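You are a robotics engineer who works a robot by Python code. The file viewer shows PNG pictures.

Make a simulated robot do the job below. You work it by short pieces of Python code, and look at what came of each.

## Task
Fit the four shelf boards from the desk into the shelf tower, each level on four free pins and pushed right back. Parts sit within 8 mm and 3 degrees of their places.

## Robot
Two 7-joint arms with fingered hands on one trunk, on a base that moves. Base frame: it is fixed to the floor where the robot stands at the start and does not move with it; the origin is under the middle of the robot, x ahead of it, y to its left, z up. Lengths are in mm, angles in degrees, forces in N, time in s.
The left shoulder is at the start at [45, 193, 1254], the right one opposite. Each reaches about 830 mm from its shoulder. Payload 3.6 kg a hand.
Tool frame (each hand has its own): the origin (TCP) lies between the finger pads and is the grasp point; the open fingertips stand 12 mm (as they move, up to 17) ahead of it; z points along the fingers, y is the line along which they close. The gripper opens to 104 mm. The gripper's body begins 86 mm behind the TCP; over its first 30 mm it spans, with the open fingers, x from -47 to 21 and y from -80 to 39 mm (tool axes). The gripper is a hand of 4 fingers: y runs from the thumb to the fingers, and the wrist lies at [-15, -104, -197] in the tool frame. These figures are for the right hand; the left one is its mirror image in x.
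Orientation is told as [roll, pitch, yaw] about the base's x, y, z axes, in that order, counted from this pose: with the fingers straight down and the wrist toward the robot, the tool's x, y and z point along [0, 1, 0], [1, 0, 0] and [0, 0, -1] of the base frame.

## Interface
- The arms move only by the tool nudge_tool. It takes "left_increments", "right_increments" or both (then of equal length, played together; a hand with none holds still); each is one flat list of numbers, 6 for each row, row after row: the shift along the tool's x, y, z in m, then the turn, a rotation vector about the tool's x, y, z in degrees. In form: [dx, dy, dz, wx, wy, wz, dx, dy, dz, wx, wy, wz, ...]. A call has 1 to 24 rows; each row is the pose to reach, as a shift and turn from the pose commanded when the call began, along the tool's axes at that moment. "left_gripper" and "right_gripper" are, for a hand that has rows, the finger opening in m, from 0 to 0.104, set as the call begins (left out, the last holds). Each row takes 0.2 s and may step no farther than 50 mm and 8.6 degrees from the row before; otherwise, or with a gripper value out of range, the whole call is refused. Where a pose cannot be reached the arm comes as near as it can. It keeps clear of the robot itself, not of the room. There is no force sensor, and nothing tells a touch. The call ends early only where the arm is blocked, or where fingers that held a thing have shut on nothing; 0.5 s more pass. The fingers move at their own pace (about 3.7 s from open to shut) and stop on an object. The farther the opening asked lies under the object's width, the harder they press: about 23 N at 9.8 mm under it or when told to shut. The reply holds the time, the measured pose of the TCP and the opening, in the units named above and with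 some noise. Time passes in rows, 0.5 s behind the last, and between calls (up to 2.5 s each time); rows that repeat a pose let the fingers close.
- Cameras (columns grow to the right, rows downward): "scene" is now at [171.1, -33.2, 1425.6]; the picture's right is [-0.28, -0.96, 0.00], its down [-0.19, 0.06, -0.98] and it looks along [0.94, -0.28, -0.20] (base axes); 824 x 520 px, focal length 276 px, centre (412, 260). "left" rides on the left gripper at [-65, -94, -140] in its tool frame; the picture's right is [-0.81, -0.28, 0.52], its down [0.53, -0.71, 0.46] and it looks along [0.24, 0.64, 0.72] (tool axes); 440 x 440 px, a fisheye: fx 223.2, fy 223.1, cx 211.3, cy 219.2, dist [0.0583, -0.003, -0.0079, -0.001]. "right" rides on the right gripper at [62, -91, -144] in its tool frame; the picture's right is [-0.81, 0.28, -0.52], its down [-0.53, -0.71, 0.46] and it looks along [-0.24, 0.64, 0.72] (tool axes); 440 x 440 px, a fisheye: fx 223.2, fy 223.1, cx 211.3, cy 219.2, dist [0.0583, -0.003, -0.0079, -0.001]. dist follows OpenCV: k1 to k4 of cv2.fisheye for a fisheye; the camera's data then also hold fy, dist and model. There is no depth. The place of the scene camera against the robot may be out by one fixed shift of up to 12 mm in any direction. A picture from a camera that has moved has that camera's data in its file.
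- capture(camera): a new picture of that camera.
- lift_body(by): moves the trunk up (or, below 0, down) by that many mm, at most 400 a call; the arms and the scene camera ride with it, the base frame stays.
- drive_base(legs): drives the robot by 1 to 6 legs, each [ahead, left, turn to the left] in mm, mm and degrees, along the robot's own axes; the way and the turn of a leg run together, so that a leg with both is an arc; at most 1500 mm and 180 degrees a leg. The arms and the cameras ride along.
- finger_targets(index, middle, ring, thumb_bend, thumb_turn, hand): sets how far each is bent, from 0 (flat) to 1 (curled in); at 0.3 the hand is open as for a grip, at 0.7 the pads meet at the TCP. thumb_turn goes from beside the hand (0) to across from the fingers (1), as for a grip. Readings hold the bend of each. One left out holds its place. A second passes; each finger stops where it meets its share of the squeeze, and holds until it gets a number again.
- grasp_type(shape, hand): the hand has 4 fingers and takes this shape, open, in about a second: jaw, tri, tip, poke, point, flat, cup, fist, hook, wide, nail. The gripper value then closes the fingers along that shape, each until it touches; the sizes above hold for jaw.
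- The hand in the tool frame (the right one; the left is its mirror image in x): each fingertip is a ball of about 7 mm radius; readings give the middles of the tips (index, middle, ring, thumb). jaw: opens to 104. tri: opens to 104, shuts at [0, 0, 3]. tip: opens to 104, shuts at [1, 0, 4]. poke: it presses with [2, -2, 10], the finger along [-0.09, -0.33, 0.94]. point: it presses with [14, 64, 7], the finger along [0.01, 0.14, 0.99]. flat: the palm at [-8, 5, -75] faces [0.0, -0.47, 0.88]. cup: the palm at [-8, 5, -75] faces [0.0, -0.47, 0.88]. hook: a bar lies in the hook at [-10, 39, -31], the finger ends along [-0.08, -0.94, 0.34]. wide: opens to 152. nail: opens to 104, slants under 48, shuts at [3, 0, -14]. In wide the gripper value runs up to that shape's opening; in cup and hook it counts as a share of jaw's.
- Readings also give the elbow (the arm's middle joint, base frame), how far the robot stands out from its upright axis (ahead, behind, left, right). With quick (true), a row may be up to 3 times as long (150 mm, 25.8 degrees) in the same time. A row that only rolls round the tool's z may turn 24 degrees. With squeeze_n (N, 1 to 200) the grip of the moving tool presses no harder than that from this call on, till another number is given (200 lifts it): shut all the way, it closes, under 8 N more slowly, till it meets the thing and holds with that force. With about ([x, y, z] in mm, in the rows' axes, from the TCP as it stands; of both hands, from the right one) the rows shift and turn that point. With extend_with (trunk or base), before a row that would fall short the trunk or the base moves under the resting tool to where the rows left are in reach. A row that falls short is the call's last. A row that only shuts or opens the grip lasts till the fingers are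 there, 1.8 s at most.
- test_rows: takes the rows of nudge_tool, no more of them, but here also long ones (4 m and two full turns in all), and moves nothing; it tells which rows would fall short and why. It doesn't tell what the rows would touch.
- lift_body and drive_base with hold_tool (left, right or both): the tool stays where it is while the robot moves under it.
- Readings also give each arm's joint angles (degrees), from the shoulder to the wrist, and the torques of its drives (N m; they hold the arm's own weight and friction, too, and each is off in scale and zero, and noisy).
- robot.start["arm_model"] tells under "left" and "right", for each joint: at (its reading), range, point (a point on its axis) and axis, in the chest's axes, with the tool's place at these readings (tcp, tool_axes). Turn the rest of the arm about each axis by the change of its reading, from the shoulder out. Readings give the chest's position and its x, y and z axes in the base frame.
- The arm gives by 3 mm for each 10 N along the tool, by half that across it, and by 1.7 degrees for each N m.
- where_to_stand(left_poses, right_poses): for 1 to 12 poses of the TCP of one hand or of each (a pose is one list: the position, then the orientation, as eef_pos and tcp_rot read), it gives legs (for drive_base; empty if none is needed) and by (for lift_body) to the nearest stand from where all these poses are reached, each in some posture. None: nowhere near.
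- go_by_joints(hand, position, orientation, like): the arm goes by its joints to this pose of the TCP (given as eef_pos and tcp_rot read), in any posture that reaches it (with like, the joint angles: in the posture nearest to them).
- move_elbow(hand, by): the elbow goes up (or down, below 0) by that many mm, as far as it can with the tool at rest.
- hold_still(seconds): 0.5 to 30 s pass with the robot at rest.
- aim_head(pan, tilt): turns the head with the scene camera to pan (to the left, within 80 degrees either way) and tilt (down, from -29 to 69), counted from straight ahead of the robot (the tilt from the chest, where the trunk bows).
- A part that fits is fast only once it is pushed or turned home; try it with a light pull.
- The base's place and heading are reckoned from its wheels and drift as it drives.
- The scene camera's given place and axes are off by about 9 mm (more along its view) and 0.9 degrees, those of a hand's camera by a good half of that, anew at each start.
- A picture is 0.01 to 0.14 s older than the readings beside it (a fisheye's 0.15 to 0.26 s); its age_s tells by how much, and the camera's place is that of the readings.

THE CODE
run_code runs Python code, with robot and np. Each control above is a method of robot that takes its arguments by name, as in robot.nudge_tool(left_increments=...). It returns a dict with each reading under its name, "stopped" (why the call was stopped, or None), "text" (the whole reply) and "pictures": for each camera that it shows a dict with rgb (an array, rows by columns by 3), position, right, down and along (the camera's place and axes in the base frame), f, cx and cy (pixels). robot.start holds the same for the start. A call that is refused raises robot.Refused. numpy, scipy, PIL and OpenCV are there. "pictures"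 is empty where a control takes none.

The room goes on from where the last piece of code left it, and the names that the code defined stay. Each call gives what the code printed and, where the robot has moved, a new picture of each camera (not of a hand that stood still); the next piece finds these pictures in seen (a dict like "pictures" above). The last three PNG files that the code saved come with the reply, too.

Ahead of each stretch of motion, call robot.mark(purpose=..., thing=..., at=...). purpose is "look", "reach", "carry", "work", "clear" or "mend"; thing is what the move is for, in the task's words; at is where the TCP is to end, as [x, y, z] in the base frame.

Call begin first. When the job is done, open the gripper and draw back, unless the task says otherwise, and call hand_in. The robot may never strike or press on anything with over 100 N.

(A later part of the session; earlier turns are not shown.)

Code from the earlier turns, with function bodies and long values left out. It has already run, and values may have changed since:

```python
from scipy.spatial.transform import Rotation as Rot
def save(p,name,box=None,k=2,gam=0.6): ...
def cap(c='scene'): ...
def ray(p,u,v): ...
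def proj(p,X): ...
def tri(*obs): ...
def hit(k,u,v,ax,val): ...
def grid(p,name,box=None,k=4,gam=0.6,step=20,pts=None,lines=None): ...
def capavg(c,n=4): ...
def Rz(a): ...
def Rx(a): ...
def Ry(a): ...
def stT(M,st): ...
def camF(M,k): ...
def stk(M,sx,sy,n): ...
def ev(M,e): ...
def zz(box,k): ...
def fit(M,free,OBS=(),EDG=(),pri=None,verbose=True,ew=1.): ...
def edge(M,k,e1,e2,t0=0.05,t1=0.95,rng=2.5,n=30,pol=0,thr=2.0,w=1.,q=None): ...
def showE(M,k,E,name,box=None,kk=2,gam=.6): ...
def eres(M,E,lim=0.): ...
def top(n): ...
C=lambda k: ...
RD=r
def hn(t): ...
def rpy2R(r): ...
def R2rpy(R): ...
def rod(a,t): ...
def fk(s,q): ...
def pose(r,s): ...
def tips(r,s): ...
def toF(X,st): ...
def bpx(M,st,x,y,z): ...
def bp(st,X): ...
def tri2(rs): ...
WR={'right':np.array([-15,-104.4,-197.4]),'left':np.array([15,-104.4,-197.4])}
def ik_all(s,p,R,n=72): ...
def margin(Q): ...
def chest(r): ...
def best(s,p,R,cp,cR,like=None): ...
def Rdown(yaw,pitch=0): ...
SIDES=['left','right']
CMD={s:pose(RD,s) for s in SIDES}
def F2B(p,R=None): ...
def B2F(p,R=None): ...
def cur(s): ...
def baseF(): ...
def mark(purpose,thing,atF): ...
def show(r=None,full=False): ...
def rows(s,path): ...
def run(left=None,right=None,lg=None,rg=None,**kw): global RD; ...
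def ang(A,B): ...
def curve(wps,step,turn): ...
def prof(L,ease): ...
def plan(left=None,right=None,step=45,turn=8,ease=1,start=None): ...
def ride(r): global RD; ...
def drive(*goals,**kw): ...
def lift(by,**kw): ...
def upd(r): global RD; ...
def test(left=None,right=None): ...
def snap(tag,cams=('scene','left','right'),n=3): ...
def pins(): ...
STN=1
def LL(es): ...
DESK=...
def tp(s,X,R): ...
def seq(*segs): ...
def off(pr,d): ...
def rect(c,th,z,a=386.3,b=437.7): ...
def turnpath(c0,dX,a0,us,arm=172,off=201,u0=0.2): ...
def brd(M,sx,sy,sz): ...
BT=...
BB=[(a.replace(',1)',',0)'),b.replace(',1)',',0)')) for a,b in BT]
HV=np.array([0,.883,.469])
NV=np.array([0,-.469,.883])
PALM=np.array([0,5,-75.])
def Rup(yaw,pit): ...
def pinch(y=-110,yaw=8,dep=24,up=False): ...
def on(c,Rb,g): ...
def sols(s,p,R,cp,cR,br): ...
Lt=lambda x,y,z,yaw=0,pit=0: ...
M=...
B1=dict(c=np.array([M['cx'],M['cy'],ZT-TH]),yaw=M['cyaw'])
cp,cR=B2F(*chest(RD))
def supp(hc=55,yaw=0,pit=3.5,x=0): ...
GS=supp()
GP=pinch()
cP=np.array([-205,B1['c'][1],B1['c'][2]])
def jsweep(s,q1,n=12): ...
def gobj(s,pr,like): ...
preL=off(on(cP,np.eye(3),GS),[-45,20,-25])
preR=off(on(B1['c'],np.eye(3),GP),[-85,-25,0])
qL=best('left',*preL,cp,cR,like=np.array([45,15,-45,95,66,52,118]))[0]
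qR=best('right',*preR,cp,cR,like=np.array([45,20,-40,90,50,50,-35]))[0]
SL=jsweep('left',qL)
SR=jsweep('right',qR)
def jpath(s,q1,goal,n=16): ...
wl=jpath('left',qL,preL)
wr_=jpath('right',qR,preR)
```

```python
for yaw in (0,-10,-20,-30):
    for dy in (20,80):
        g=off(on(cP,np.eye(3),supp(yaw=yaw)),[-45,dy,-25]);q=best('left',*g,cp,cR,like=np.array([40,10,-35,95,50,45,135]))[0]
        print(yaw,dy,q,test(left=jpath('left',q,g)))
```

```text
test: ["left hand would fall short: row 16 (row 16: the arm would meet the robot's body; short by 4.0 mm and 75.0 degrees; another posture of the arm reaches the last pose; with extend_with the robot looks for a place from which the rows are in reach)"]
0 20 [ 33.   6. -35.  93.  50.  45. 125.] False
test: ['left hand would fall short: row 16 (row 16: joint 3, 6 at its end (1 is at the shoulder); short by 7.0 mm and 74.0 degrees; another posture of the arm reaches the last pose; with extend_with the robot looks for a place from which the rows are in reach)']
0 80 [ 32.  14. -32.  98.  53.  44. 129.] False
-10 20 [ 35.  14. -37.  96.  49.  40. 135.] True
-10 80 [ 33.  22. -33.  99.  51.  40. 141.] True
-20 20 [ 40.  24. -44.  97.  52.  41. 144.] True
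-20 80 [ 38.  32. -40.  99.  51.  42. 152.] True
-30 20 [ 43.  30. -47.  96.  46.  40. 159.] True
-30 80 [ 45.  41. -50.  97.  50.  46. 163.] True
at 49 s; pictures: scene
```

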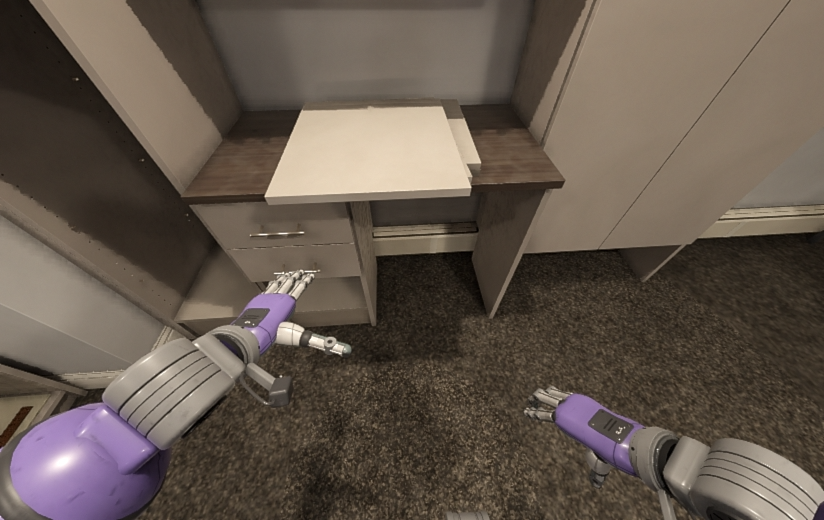

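```python
GS=supp(yaw=-15)
preL=off(on(cP,np.eye(3),GS),[-45,10,-25]);qL=best('left',*preL,cp,cR,like=np.array([42,22,-45,96,55,45,135]))[0]
pl=plan(left=jpath('left',qL,preL),right=jpath('right',qR,preR),turn=8.4,ease=0)
print(len(pl['left']),min(np.linalg.norm(a[0]-b[0]) for a,b in zip(pl['left'],pl['right'])))
def hpts(s,pr):
    sg=1 if s=='right' else -1
    T=np.r_[np.array(RD[s+'_fingertips']),[[64*sg,-95,-152],[-12*sg,30,-65],[-12*sg,-20,-100],WR[s]]];return pr[0]+T@pr[1].T
def handgap(pl): return [round(np.linalg.norm(hpts('left',a)[:,None]-hpts('right',b)[None],axis=2).min()) for a,b in zip(pl['left'],pl['right'])]
print(handgap(pl),max(hpts(s,a)[:,0].max() for s in SIDES for a in pl[s]))
if min(handgap(pl))>70 and test(**pl):
    mark('reach','top shelf board',preR[0])
    run(**pl,rg=60);show(full=True)
```

```text
22 154.25622496584893
[322, 308, 297, 290, 285, 282, 260, 240, 218, 196, 175, 156, 140, 126, 115, 108, 104, 104, 107, 114, 106, 102] -194.37741264101174
t 53.9 stopped None base [-793.8 -507.     0.5] chest [-724. -505. 1071.] bow 34.8 travel [-289.0, 248.0] out [613.0, 286.0, 381.0, 283.0]
  left [-275.6 -449.6  845.4] err [ 1.2 -2.6 -3.6] [-0.1  0.2 -0. ] w 168.0 bend [0.0, 0.0, 0.0, 0.02, 0.0] elbow [-628. -201.  779.] 
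      q [47.2, 25.6, -56.6, 95.6, 67.9, 51.8, 129.6] tq [9.34, 2.74, 4.18, 5.83, -0.65, 0.45, -0.07]
      tips [[-12.0, 95.6, -24.1], [11.2, 106.3, -20.4], [32.6, 97.9, -23.9], [-106.6, -44.9, -90.0]] 
      F [[-198.2, -458.2, 783.7], [-193.4, -483.5, 782.6], [-207.7, -501.8, 783.0], [-323.6, -326.5, 781.9]]
  right [-212.  -599.4  828.1] err [ 0.  -0.2  0.9] [-0.1 -0.3 -0.2] w 59.3 bend [0.47, 0.47, 0.47, 0.48, 0.99] elbow [-680. -728.  752.] 
      q [34.5, 7.1, -17.9, 93.0, 20.1, 38.1, -17.1] tq [7.51, 0.06, 0.81, 6.11, 0.02, 0.63, 0.05]
      tips [[6.1, 37.3, 4.0], [-10.7, 37.9, 4.2], [-26.4, 38.0, -0.8], [0.3, -35.8, 3.1]] 
      F [[-209.1, -592.7, 865.4], [-206.6, -609.4, 866.0], [-209.4, -625.6, 866.1], [-208.8, -598.7, 792.3]]
  ! left joints allow a turn about the tool's z of [110.0, -30.0]
  ! right joints allow a turn about the tool's z of [50.0, -260.0]
at 54 s; pictures: scene, right, left
```

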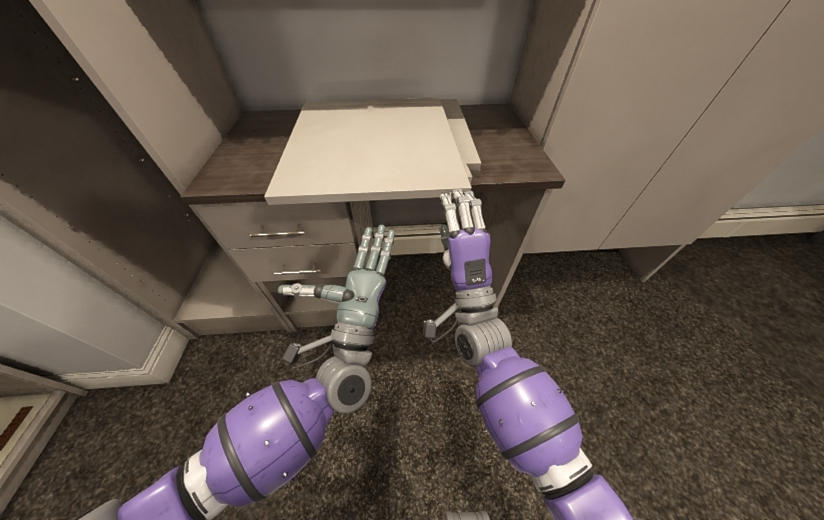

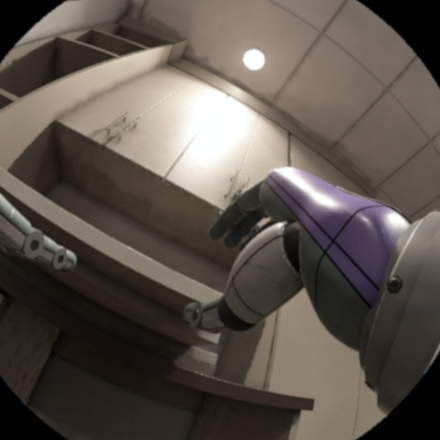

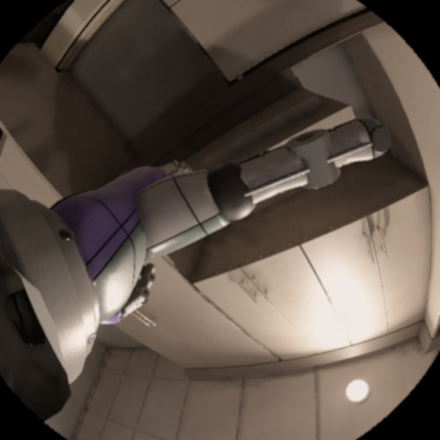

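```python
def resync():
    for s in SIDES: CMD[s]=pose(RD,s)
def newst():
    global STN
    for k in ['yaw','ox','oy']: M[k+str(STN+1)]=M[k+str(STN)]
    STN+=1
def localize(tag,L,rngs=(4,2),mn=10,extra=(),pri=None):
    global M
    fr=[k+str(STN) for k in ['yaw','ox','oy']]
    pr={fr[0]:(M[fr[0]],1.),fr[1]:(M[fr[1]],15),fr[2]:(M[fr[2]],15),**(pri or {})}
    for i,rng in enumerate(rngs):
        E=[e for e in (edge(M,l[0]+tag,*l[1:],rng=rng) for l in L) if e and len(e[3])>=mn]
        M=fit(M,fr+list(extra),(),E,pri=pr,verbose=i==len(rngs)-1)
    eres(M,E,0.6);return E
resync();newst();snap('13')
DL=[('s',*l) for l in DESK]+[('s','sf,0,zA','sf,W,zA'),('s','0,W,300','0,W,1100'),('s','0,0,100','0,0,750')]
E13=localize('13',DL+[('s',*l) for l in BT+BB[2:3]]+[('r',*BT[2]),('r',*BB[2])],extra=['cx','cy','cyaw','cz'])
grid(C('s13'),'a',box=(160,80,600,440),k=3,gam=.7,step=40,lines=LL(BT+DESK),pts=B2F(np.r_[tips(RD,'left'),tips(RD,'right')]))
grid(C('r13'),'b',k=2,gam=.7,step=40,lines=LL(BT[2:3]+BB),pts=B2F(np.r_[tips(RD,'left'),tips(RD,'right')]))
```

```text
yaw2=-8.14±0.10; ox2=431.69±0.96; oy2=-78.04±0.71; cx=67.76±0.90; cy=-464.69±0.93; cyaw=0.35±0.20; cz=820.50±0.20 rms 0.26
at 54 s; pictures: a.png, b.png
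```

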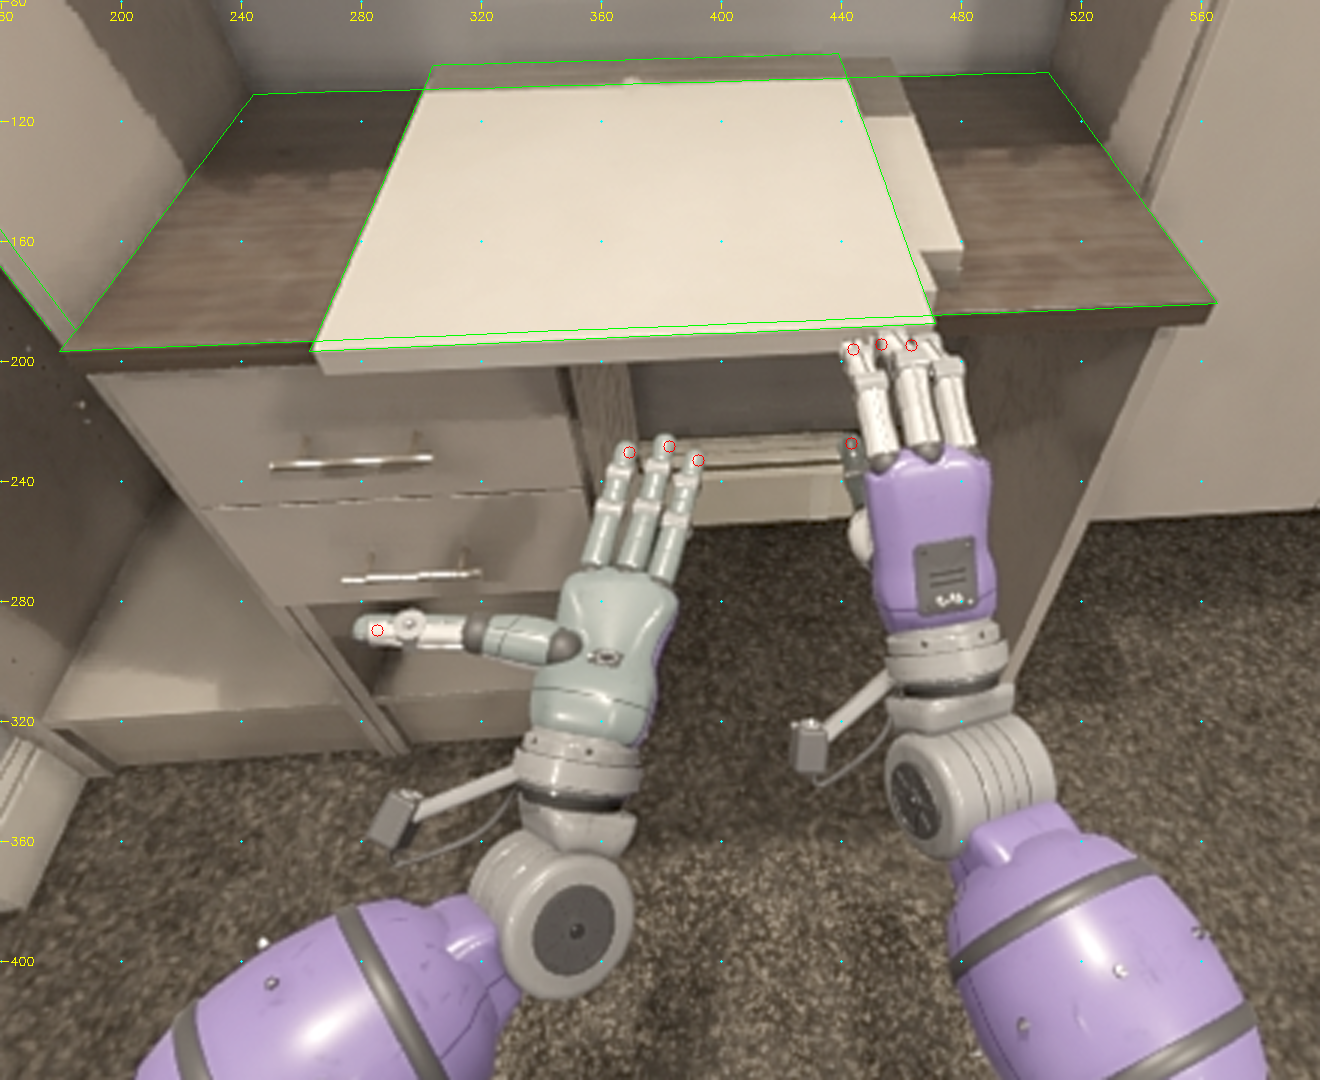

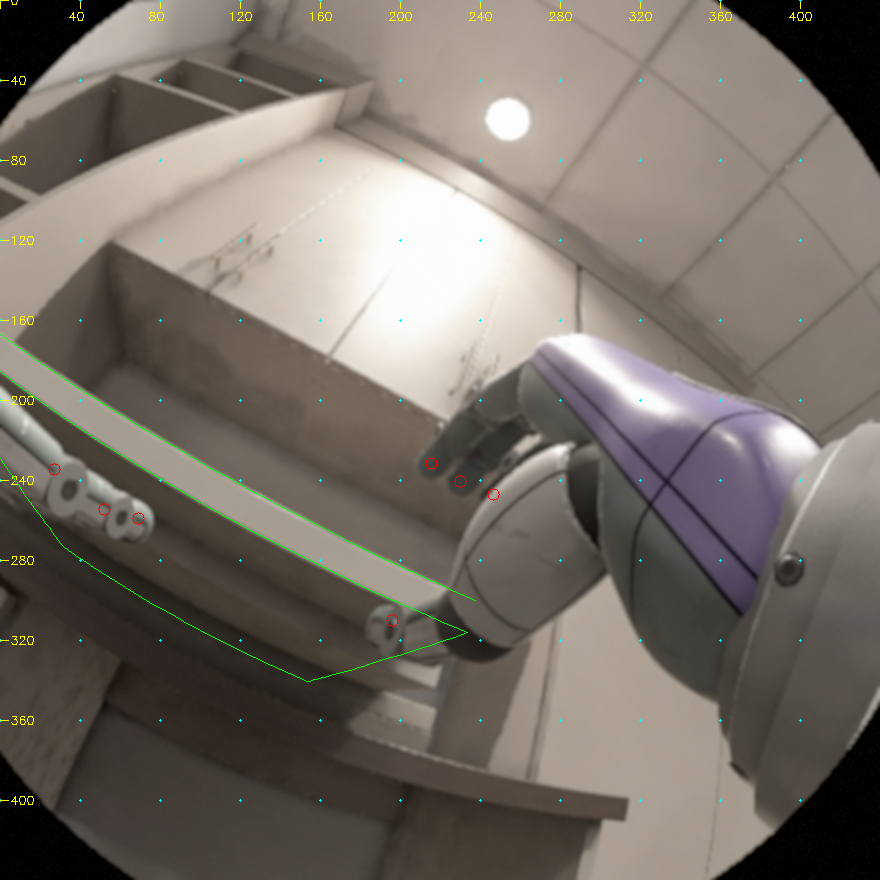

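```python
GP=pinch(dep=35)
B1=dict(c=np.array([M['cx'],M['cy'],819.5]),yaw=M['cyaw'])
gp=on(B1['c'],Rz(B1['yaw']),GP);cP=np.array([-205,B1['c'][1],B1['c'][2]])
wait=off(on(cP,np.eye(3),GS),[0,0,-14])
pl=plan(left=[wait],right=[off(gp,[-45,-4,0]),gp],step=22)
mark('reach','top shelf board',gp[0])
if test(**pl) and run(**pl,rg=44):
    show();TQ0=RD
    run(right=[gp],rg=0);show(full=True)
```

```text
t 55.5 stopped None base [-791.  -511.     0.5] chest [-721. -509. 1072.] bow 34.8 travel [-289.0, 248.0] out [692.0, 286.0, 370.0, 260.0]
  left [-232.1 -456.9  861.1] err [-0.4  0.6 -0.7] [-0.1  0.1 -0.1] w 166.0 bend [0.0, 0.0, 0.0, 0.07, 0.0] elbow [-595. -217.  783.] 
      q [53.0, 23.4, -55.9, 91.6, 70.9, 48.8, 130.0] tq [10.79, 1.77, 4.74, 5.84, -0.64, 0.41, -0.09]
  right [-116.6 -575.6  827.9] err [-1.2  0.2 -1.1] [0.1 0.2 0.2] w 43.8 bend [0.53, 0.54, 0.53, 0.52, 1.0] elbow [-579. -705.  769.] 
      q [52.5, 2.3, -19.6, 70.2, 19.3, 41.6, -14.2] tq [10.71, -1.64, 1.62, 6.38, 0.01, 0.68, -0.05]
  ! left joints allow a turn about the tool's z of [70.0, -30.0]
  ! right joints allow a turn about the tool's z of [60.0, -260.0]
t 57.4 stopped None base [-791.  -511.     0.5] chest [-721. -509. 1072.] bow 34.8 travel [-289.0, 248.0] out [692.0, 286.0, 370.0, 260.0]
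  left [-232.2 -456.9  861.1] err [-0.5  0.6 -0.7] [ 0.1  0.2 -0.2] w 166.3 bend [0.0, 0.0, 0.0, 0.07, 0.0] elbow [-595. -217.  783.] 
      q [52.9, 23.4, -55.9, 91.6, 70.9, 48.8, 130.0] tq [10.43, 1.67, 4.4, 5.93, -0.69, 0.5, -0.14]
      tips [[-12.0, 95.6, -24.1], [11.2, 106.3, -20.4], [32.6, 97.9, -23.9], [-108.6, -43.7, -88.8]] 
      F [[-155.0, -465.4, 799.3], [-150.2, -490.8, 798.1], [-164.6, -509.1, 798.5], [-278.0, -332.0, 798.7]]
  right [-116.  -576.4  828.5] err [-0.5 -0.6 -0.5] [-0.2 -0.1  0.1] w 13.4 bend [0.64, 0.64, 0.64, 0.65, 1.0] elbow [-582. -705.  771.] 
      q [52.5, 2.3, -19.6, 70.3, 19.2, 41.5, -14.4] tq [9.93, -0.55, 0.47, 4.94, 0.11, 0.37, 0.14]
      tips [[5.1, 14.7, 4.6], [-9.5, 15.3, 3.6], [-26.6, 14.9, -0.6], [0.7, -13.0, 3.0]] 
      F [[-112.2, -570.6, 843.2], [-111.0, -585.2, 843.8], [-112.7, -602.7, 843.5], [-113.1, -575.3, 815.5]]
  ! right joints allow a turn about the tool's z of [60.0, -260.0]
at 57 s; pictures: scene, right, left
```

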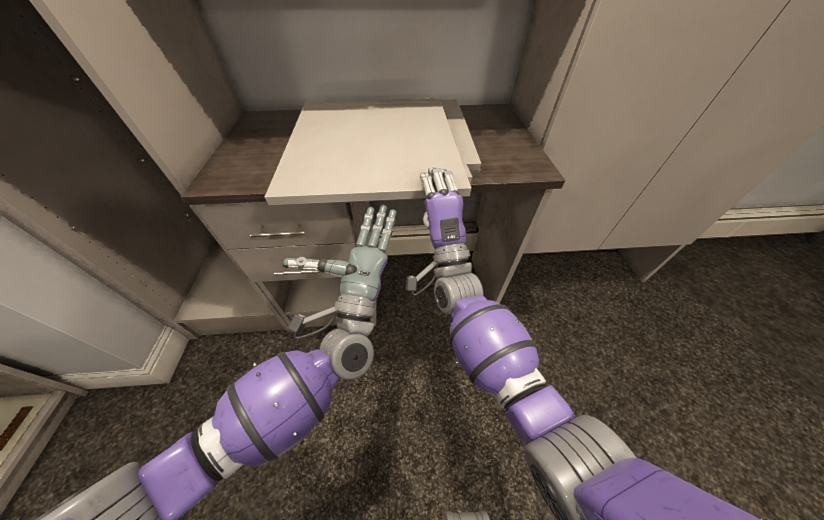

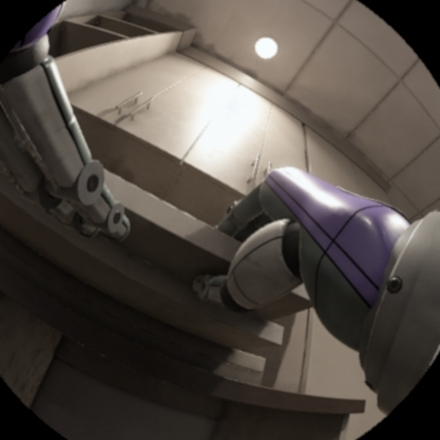

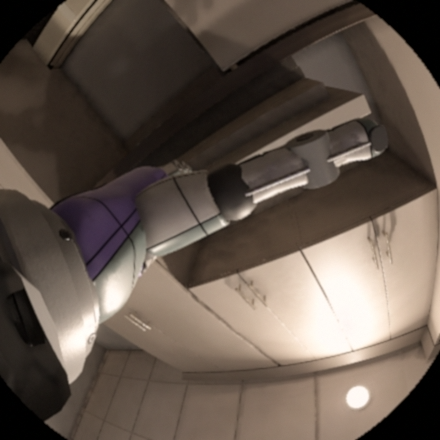

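```python
d=np.array([cP[0]-B1['c'][0],0,0]);d[1]=d[0]*np.tan(np.radians(20))
def pullpath(f0,f1,gp,wait,d,lift=12,step=22):
    n=np.linalg.norm(d)*(f1-f0)/step;fs=f0+(f1-f0)*prof(n,2)
    return dict(left=[off(wait,[0,d[1]*f,0]) for f in fs],right=[(gp[0]+d*f+[0,0,lift],Ry(1)@gp[1]) for f in fs])
full=pullpath(0,1,gp,wait,d);print(handgap(full))
if test(**full):
    mark('carry','top shelf board',gp[0]+d)
    pl=pullpath(0,.5,gp,wait,d)
    pl['left']=[wait]+pl['left'];pl['right']=[off(gp,[0,0,7])]+pl['right']
    run(**pl);show(full=True);snap('14')
    M.update(cx=B1['c'][0]+d[0]/2,cy=B1['c'][1]+d[1]/2,cz=823,cpit=1.)
    def fitB(tag,L,free=('cx','cy','cyaw'),rngs=(6,2),pri=None,mn=8):
        global M
        for i,rng in enumerate(rngs):
            E=[e for e in (edge(M,l[0]+tag,*l[1:],rng=rng) for l in L) if e and len(e[3])>=mn]
            M=fit(M,list(free),(),E,pri=pri,verbose=i==len(rngs)-1)
        eres(M,E,.6);return E
    fitB('14',[('s',*l) for l in BT])
    grid(C('s14'),'a',box=(160,80,600,440),k=3,gam=.7,step=40,lines=LL(BT))
```

```text
[84, 78, 72, 72, 76, 85, 97, 111, 114, 120, 129, 135, 141, 150, 157, 160]
t 60.4 stopped None base [-791.  -511.     0.5] chest [-720. -509. 1070.] bow 34.9 travel [-289.0, 248.0] out [653.0, 286.0, 328.0, 306.0]
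  left [-232.2 -505.9  861.6] err [-0.4  1.2 -0.2] [-0.   0.2 -0.1] w 166.6 bend [0.0, 0.0, 0.0, 0.06, 0.0] elbow [-593. -253.  773.] 
      q [53.6, 15.7, -56.9, 87.8, 69.9, 48.6, 126.0] tq [10.26, 0.54, 3.77, 6.21, -0.6, 0.44, -0.2]
      tips [[-12.0, 95.6, -24.1], [11.2, 106.3, -20.4], [32.6, 97.9, -23.9], [-107.9, -43.4, -89.2]] 
      F [[-155.0, -514.5, 799.7], [-150.1, -539.8, 798.7], [-164.5, -558.1, 799.0], [-278.1, -381.9, 798.5]]
  right [-250.3 -624.5  839.9] err [ 1.5  0.9 -1.1] [-0.2  0.1 -0.1] w 11.3 bend [0.68, 0.67, 0.67, 0.63, 1.0] elbow [-724. -756.  750.] 
      q [26.0, 11.2, -15.6, 105.1, 22.6, 33.7, -17.7] tq [10.01, 0.6, 2.29, 12.3, -0.09, 3.43, 0.26]
      tips [[4.5, 10.2, 3.5], [-10.3, 11.7, 3.0], [-27.3, 10.6, -0.3], [0.5, -17.9, 3.3]] 
      F [[-247.3, -619.5, 850.0], [-245.6, -634.2, 851.5], [-246.5, -651.5, 850.5], [-247.4, -623.6, 821.9]]
  ! left joints allow a turn about the tool's z of [60.0, -30.0]
  ! right joints allow a turn about the tool's z of [40.0, -250.0]
cx=-77.23±0.52; cy=-524.53±0.44; cyaw=-3.21±0.18 rms 0.13
at 60 s; pictures: scene, right, left, a.png
```

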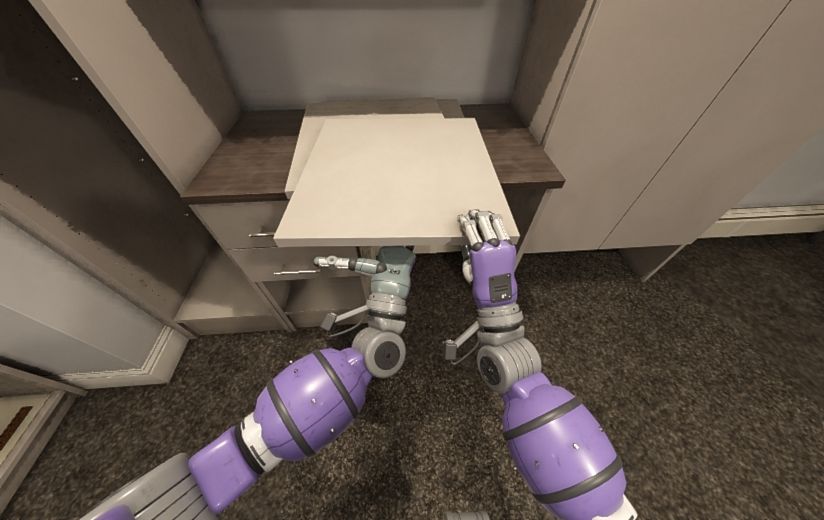

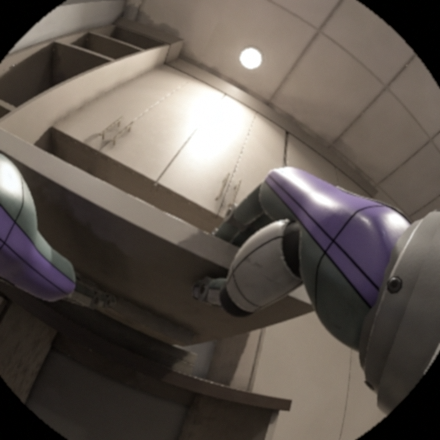

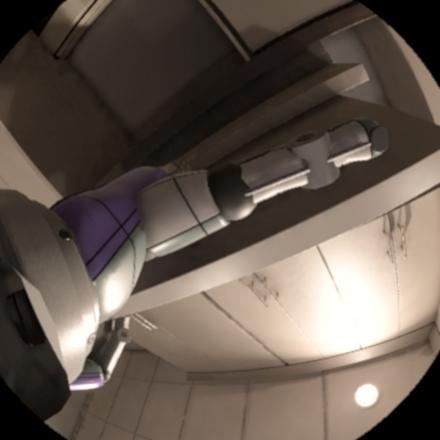

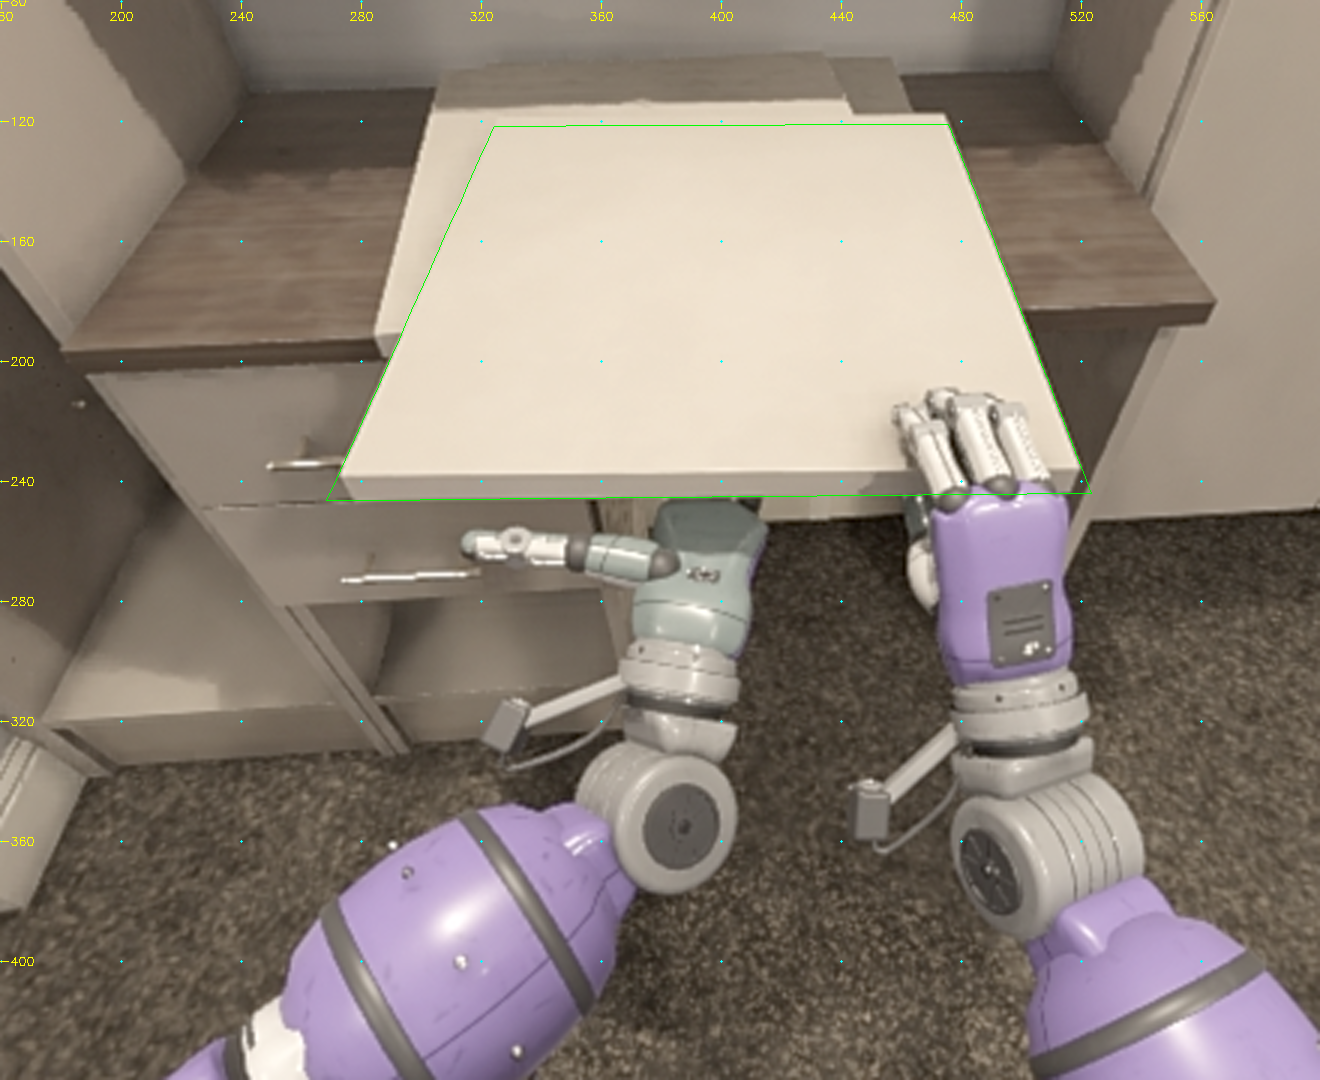

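```python
M.update(cx=-62)
fitB('14',[('s',*l) for l in BT+BB[2:3]],rngs=(3,2))
def trail(p0,p1,yaw,q=(403,250),n=30):
    dp=(np.array(p1)-p0)[:2]/n
    for _ in range(n):
        v=(Rz(yaw)@np.r_[q,0])[:2];yaw-=np.degrees((v[0]*dp[1]-v[1]*dp[0])/(v@v))
    return yaw
pm=B2F(RD['right_eef_pos']);print(trail(gp[0],pm,B1['yaw']))
loc=Rz(-M['cyaw'])@(pm-[M['cx'],M['cy'],0]);print(loc)
rc=cur('right');d2=np.array([-143,-28,3.]);y2=trail(pm,pm+d2,M['cyaw']);c2=pm+d2-Rz(y2)@loc;c2[2]=819.5;print(y2,c2)
w2=off(on(c2,Rz(y2),GS),[0,0,-12])
pl=plan(left=[w2],right=[off(rc,d2)],step=22,ease=2)
if test(**pl):
    run(**pl);show(full=True);snap('15')
    M.update(cx=c2[0],cy=c2[1],cyaw=y2,cz=824,cpit=1.3)
    fitB('15',[('s',*l) for l in BT+BB[2:3]],rngs=(3,2))
    grid(C('s15'),'a',box=(200,80,620,440),k=3,gam=.7,step=40,lines=LL(BT))
```

```text
cx=-59.64±0.38; cy=-525.54±0.45; cyaw=-3.20±0.16 rms 0.19
-2.8624150920210547
[-184.838 -109.438  839.9  ]
-7.809794032703796 [-195.298 -569.189  819.5  ]
t 62.7 stopped None base [-791.  -511.     0.5] chest [-720. -509. 1070.] bow 34.9 travel [-289.0, 248.0] out [660.0, 286.0, 305.0, 345.0]
  left [-221.  -557.9  862.2] err [-0.2  0.6 -1.6] [0. 0. 0.] w 166.5 bend [0.0, 0.0, 0.0, 0.06, 0.0] elbow [-564. -278.  783.] 
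      q [59.0, 11.6, -61.0, 81.2, 67.0, 46.1, 132.9] tq [12.09, -1.38, 4.08, 6.22, -0.59, 0.51, -0.2]
      tips [[-12.0, 95.6, -24.1], [11.2, 106.3, -20.4], [32.6, 97.9, -23.9], [-107.9, -43.4, -89.2]] 
      F [[-145.4, -576.6, 800.6], [-144.0, -602.4, 799.6], [-160.6, -618.6, 799.9], [-249.8, -428.8, 799.0]]
  right [-394.7 -653.4  843.2] err [ 0.1 -0.  -0.8] [-0.1  0.1 -0.2] w 11.2 bend [0.68, 0.67, 0.67, 0.63, 1.0] elbow [-854. -792.  802.] 
      q [-1.4, 17.8, -12.4, 123.3, 20.7, 43.4, -17.4] tq [2.82, 1.9, 2.03, 11.62, -0.35, 3.45, 0.23]
      tips [[6.9, 10.6, 3.3], [-11.5, 12.3, 4.0], [-27.1, 12.2, -0.2], [0.0, -17.7, 3.9]] 
      F [[-392.3, -646.1, 853.7], [-388.9, -664.2, 855.4], [-390.9, -680.3, 855.4], [-391.2, -652.9, 825.4]]
  ! left joints allow a turn about the tool's z of [70.0, -30.0]
  ! right joints allow a turn about the tool's z of [40.0, -90.0]
cx=-195.18±0.26; cy=-568.00±0.38; cyaw=-7.41±0.12 rms 0.21
at 63 s; pictures: scene, right, left, a.png
```

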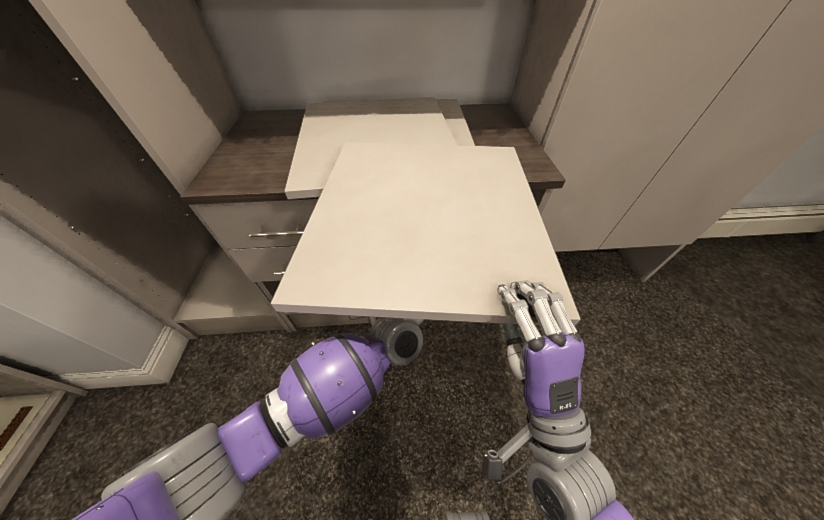

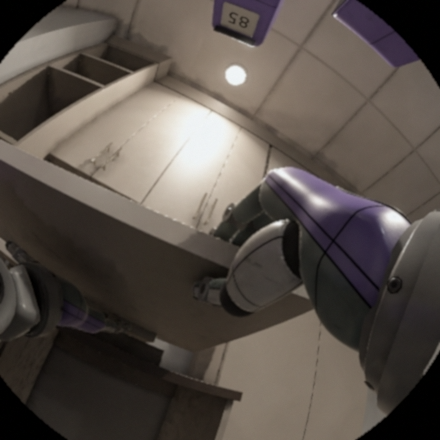

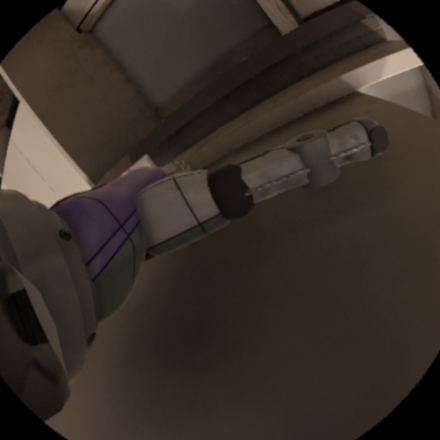

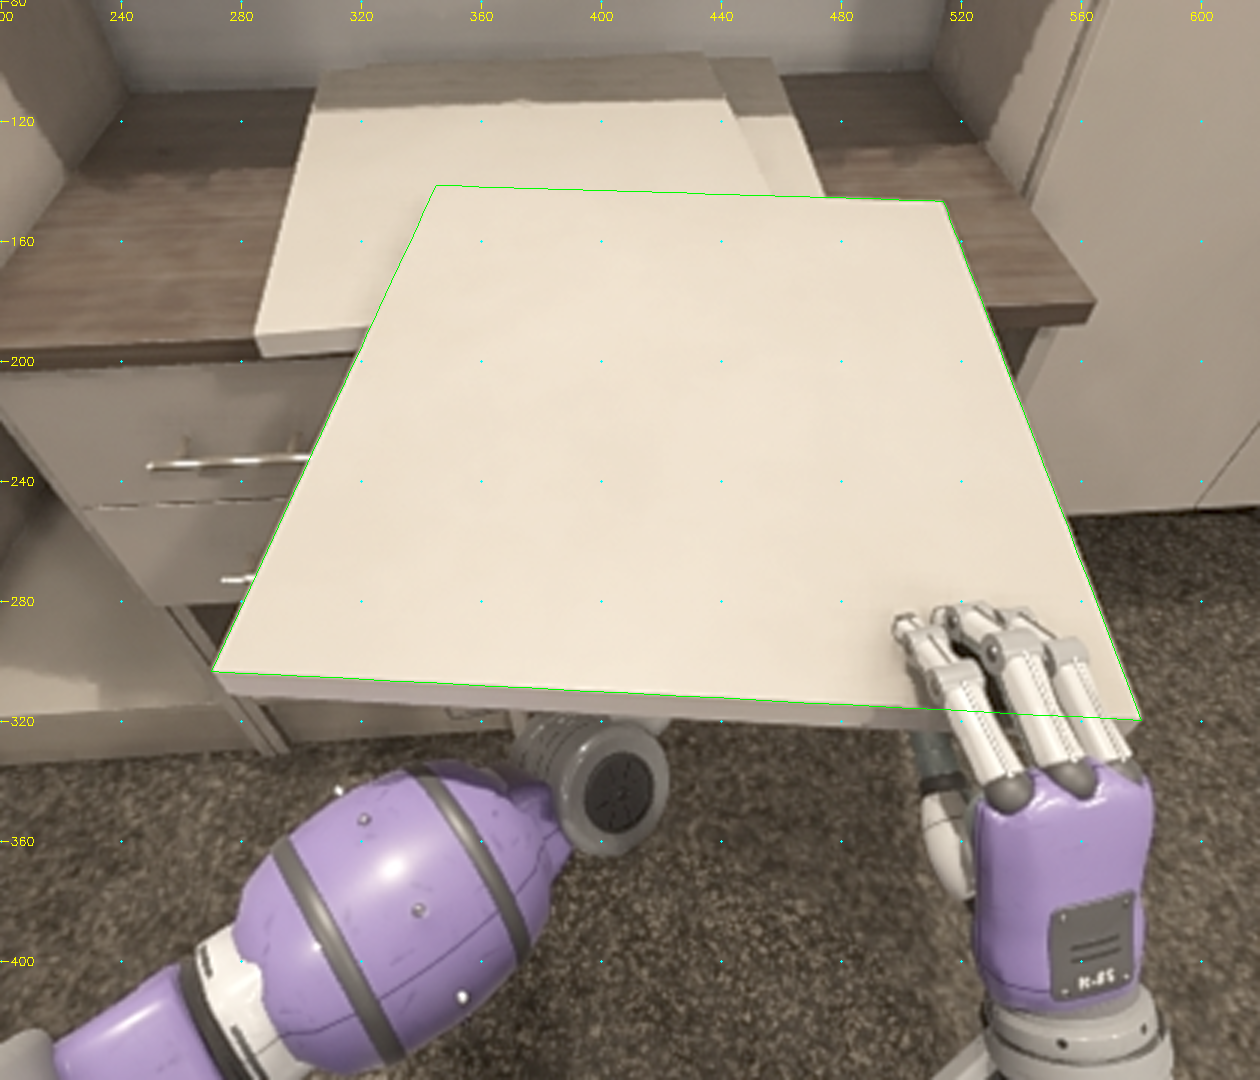

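```python
cB=np.array([M['cx'],M['cy'],845.]);RB=Rz(M['cyaw'])
rc=cur('right');gl=off(on(cB,RB,GS),[0,0,2]);gr=(np.r_[rc[0][:2],855.],Ry(-1)@rc[1])
pl=plan(left=[gl],right=[gr],step=7,ease=1)
run(**pl);show(full=True);snap('16')
M.update(cz=845,cpit=0)
SB=[('s',*l) for l in BT+BB[2:3]];RBs=[('r',*l) for l in BB+BT[2:3]];LBs=[('l',*l) for l in BB[:2]]
F6=('cx','cy','cz','cyaw','cpit','crol')
fitB('16',SB,free=F6,rngs=(3,2))
print(hn(RD['left_fingertips']))
grid(C('s16'),'a',box=(200,80,620,440),k=3,gam=.7,step=40,lines=LL(BT))
grid(C('r16'),'b',k=3,gam=.6,step=40,lines=LL(BB))
grid(C('l16'),'c',k=2,gam=.6,step=40,lines=LL(BB))
```

```text
t 64.6 stopped None base [-791.  -511.     0.5] chest [-720. -509. 1070.] bow 34.9 travel [-289.0, 248.0] out [657.0, 285.0, 310.0, 344.0]
  left [-222.3 -555.1  893.6] err [-1.5  2.3 -9.7] [ 0.4  1.8 -0.6] w 170.7 bend [0.0, 0.0, 0.0, 0.0, 0.07] elbow [-571. -269.  781.] 
      q [57.6, 12.9, -57.5, 90.1, 74.4, 39.7, 123.5] tq [21.22, -5.52, 8.15, 14.91, -3.48, 2.33, -0.61]
      tips [[-11.0, 98.3, -25.8], [11.1, 109.2, -21.5], [34.1, 99.2, -25.2], [-106.3, -49.4, -91.2]] 
      F [[-147.6, -575.3, 826.8], [-145.5, -600.3, 826.0], [-164.2, -617.3, 827.3], [-258.9, -424.6, 833.1]]
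  right [-394.2 -654.8  856.9] err [ 0.6 -1.3  1.9] [ 0.2  0.1 -0.2] w 11.8 bend [0.65, 0.65, 0.65, 0.64, 1.0] elbow [-859. -792.  804.] 
      q [-1.6, 17.6, -12.1, 125.3, 20.8, 42.7, -17.7] tq [-0.73, 2.31, 0.78, 7.08, -0.14, 1.13, 0.22]
      tips [[4.7, 14.8, 3.8], [-11.5, 14.2, 4.1], [-28.0, 14.0, 0.3], [0.3, -16.1, 2.6]] 
      F [[-391.0, -649.6, 871.7], [-388.5, -665.6, 871.1], [-389.9, -682.5, 870.8], [-391.6, -654.0, 840.8]]
  ! left joints allow a turn about the tool's z of [90.0, -30.0]
  ! right joints allow a turn about the tool's z of [40.0, -90.0]
cx=-197.20±0.56; cy=-568.26±0.59; cz=834.57±0.51; cyaw=-7.27±0.17; cpit=3.84±0.13; crol=0.53±0.26 rms 0.13
[[ -11.   105.5   -0.3]
 [  11.1  117.1   -1.6]
 [  34.1  106.5   -0.2]
 [-106.3  -55.6   11.2]]
at 65 s; pictures: scene, right, left, a.png, b.png, c.png
```

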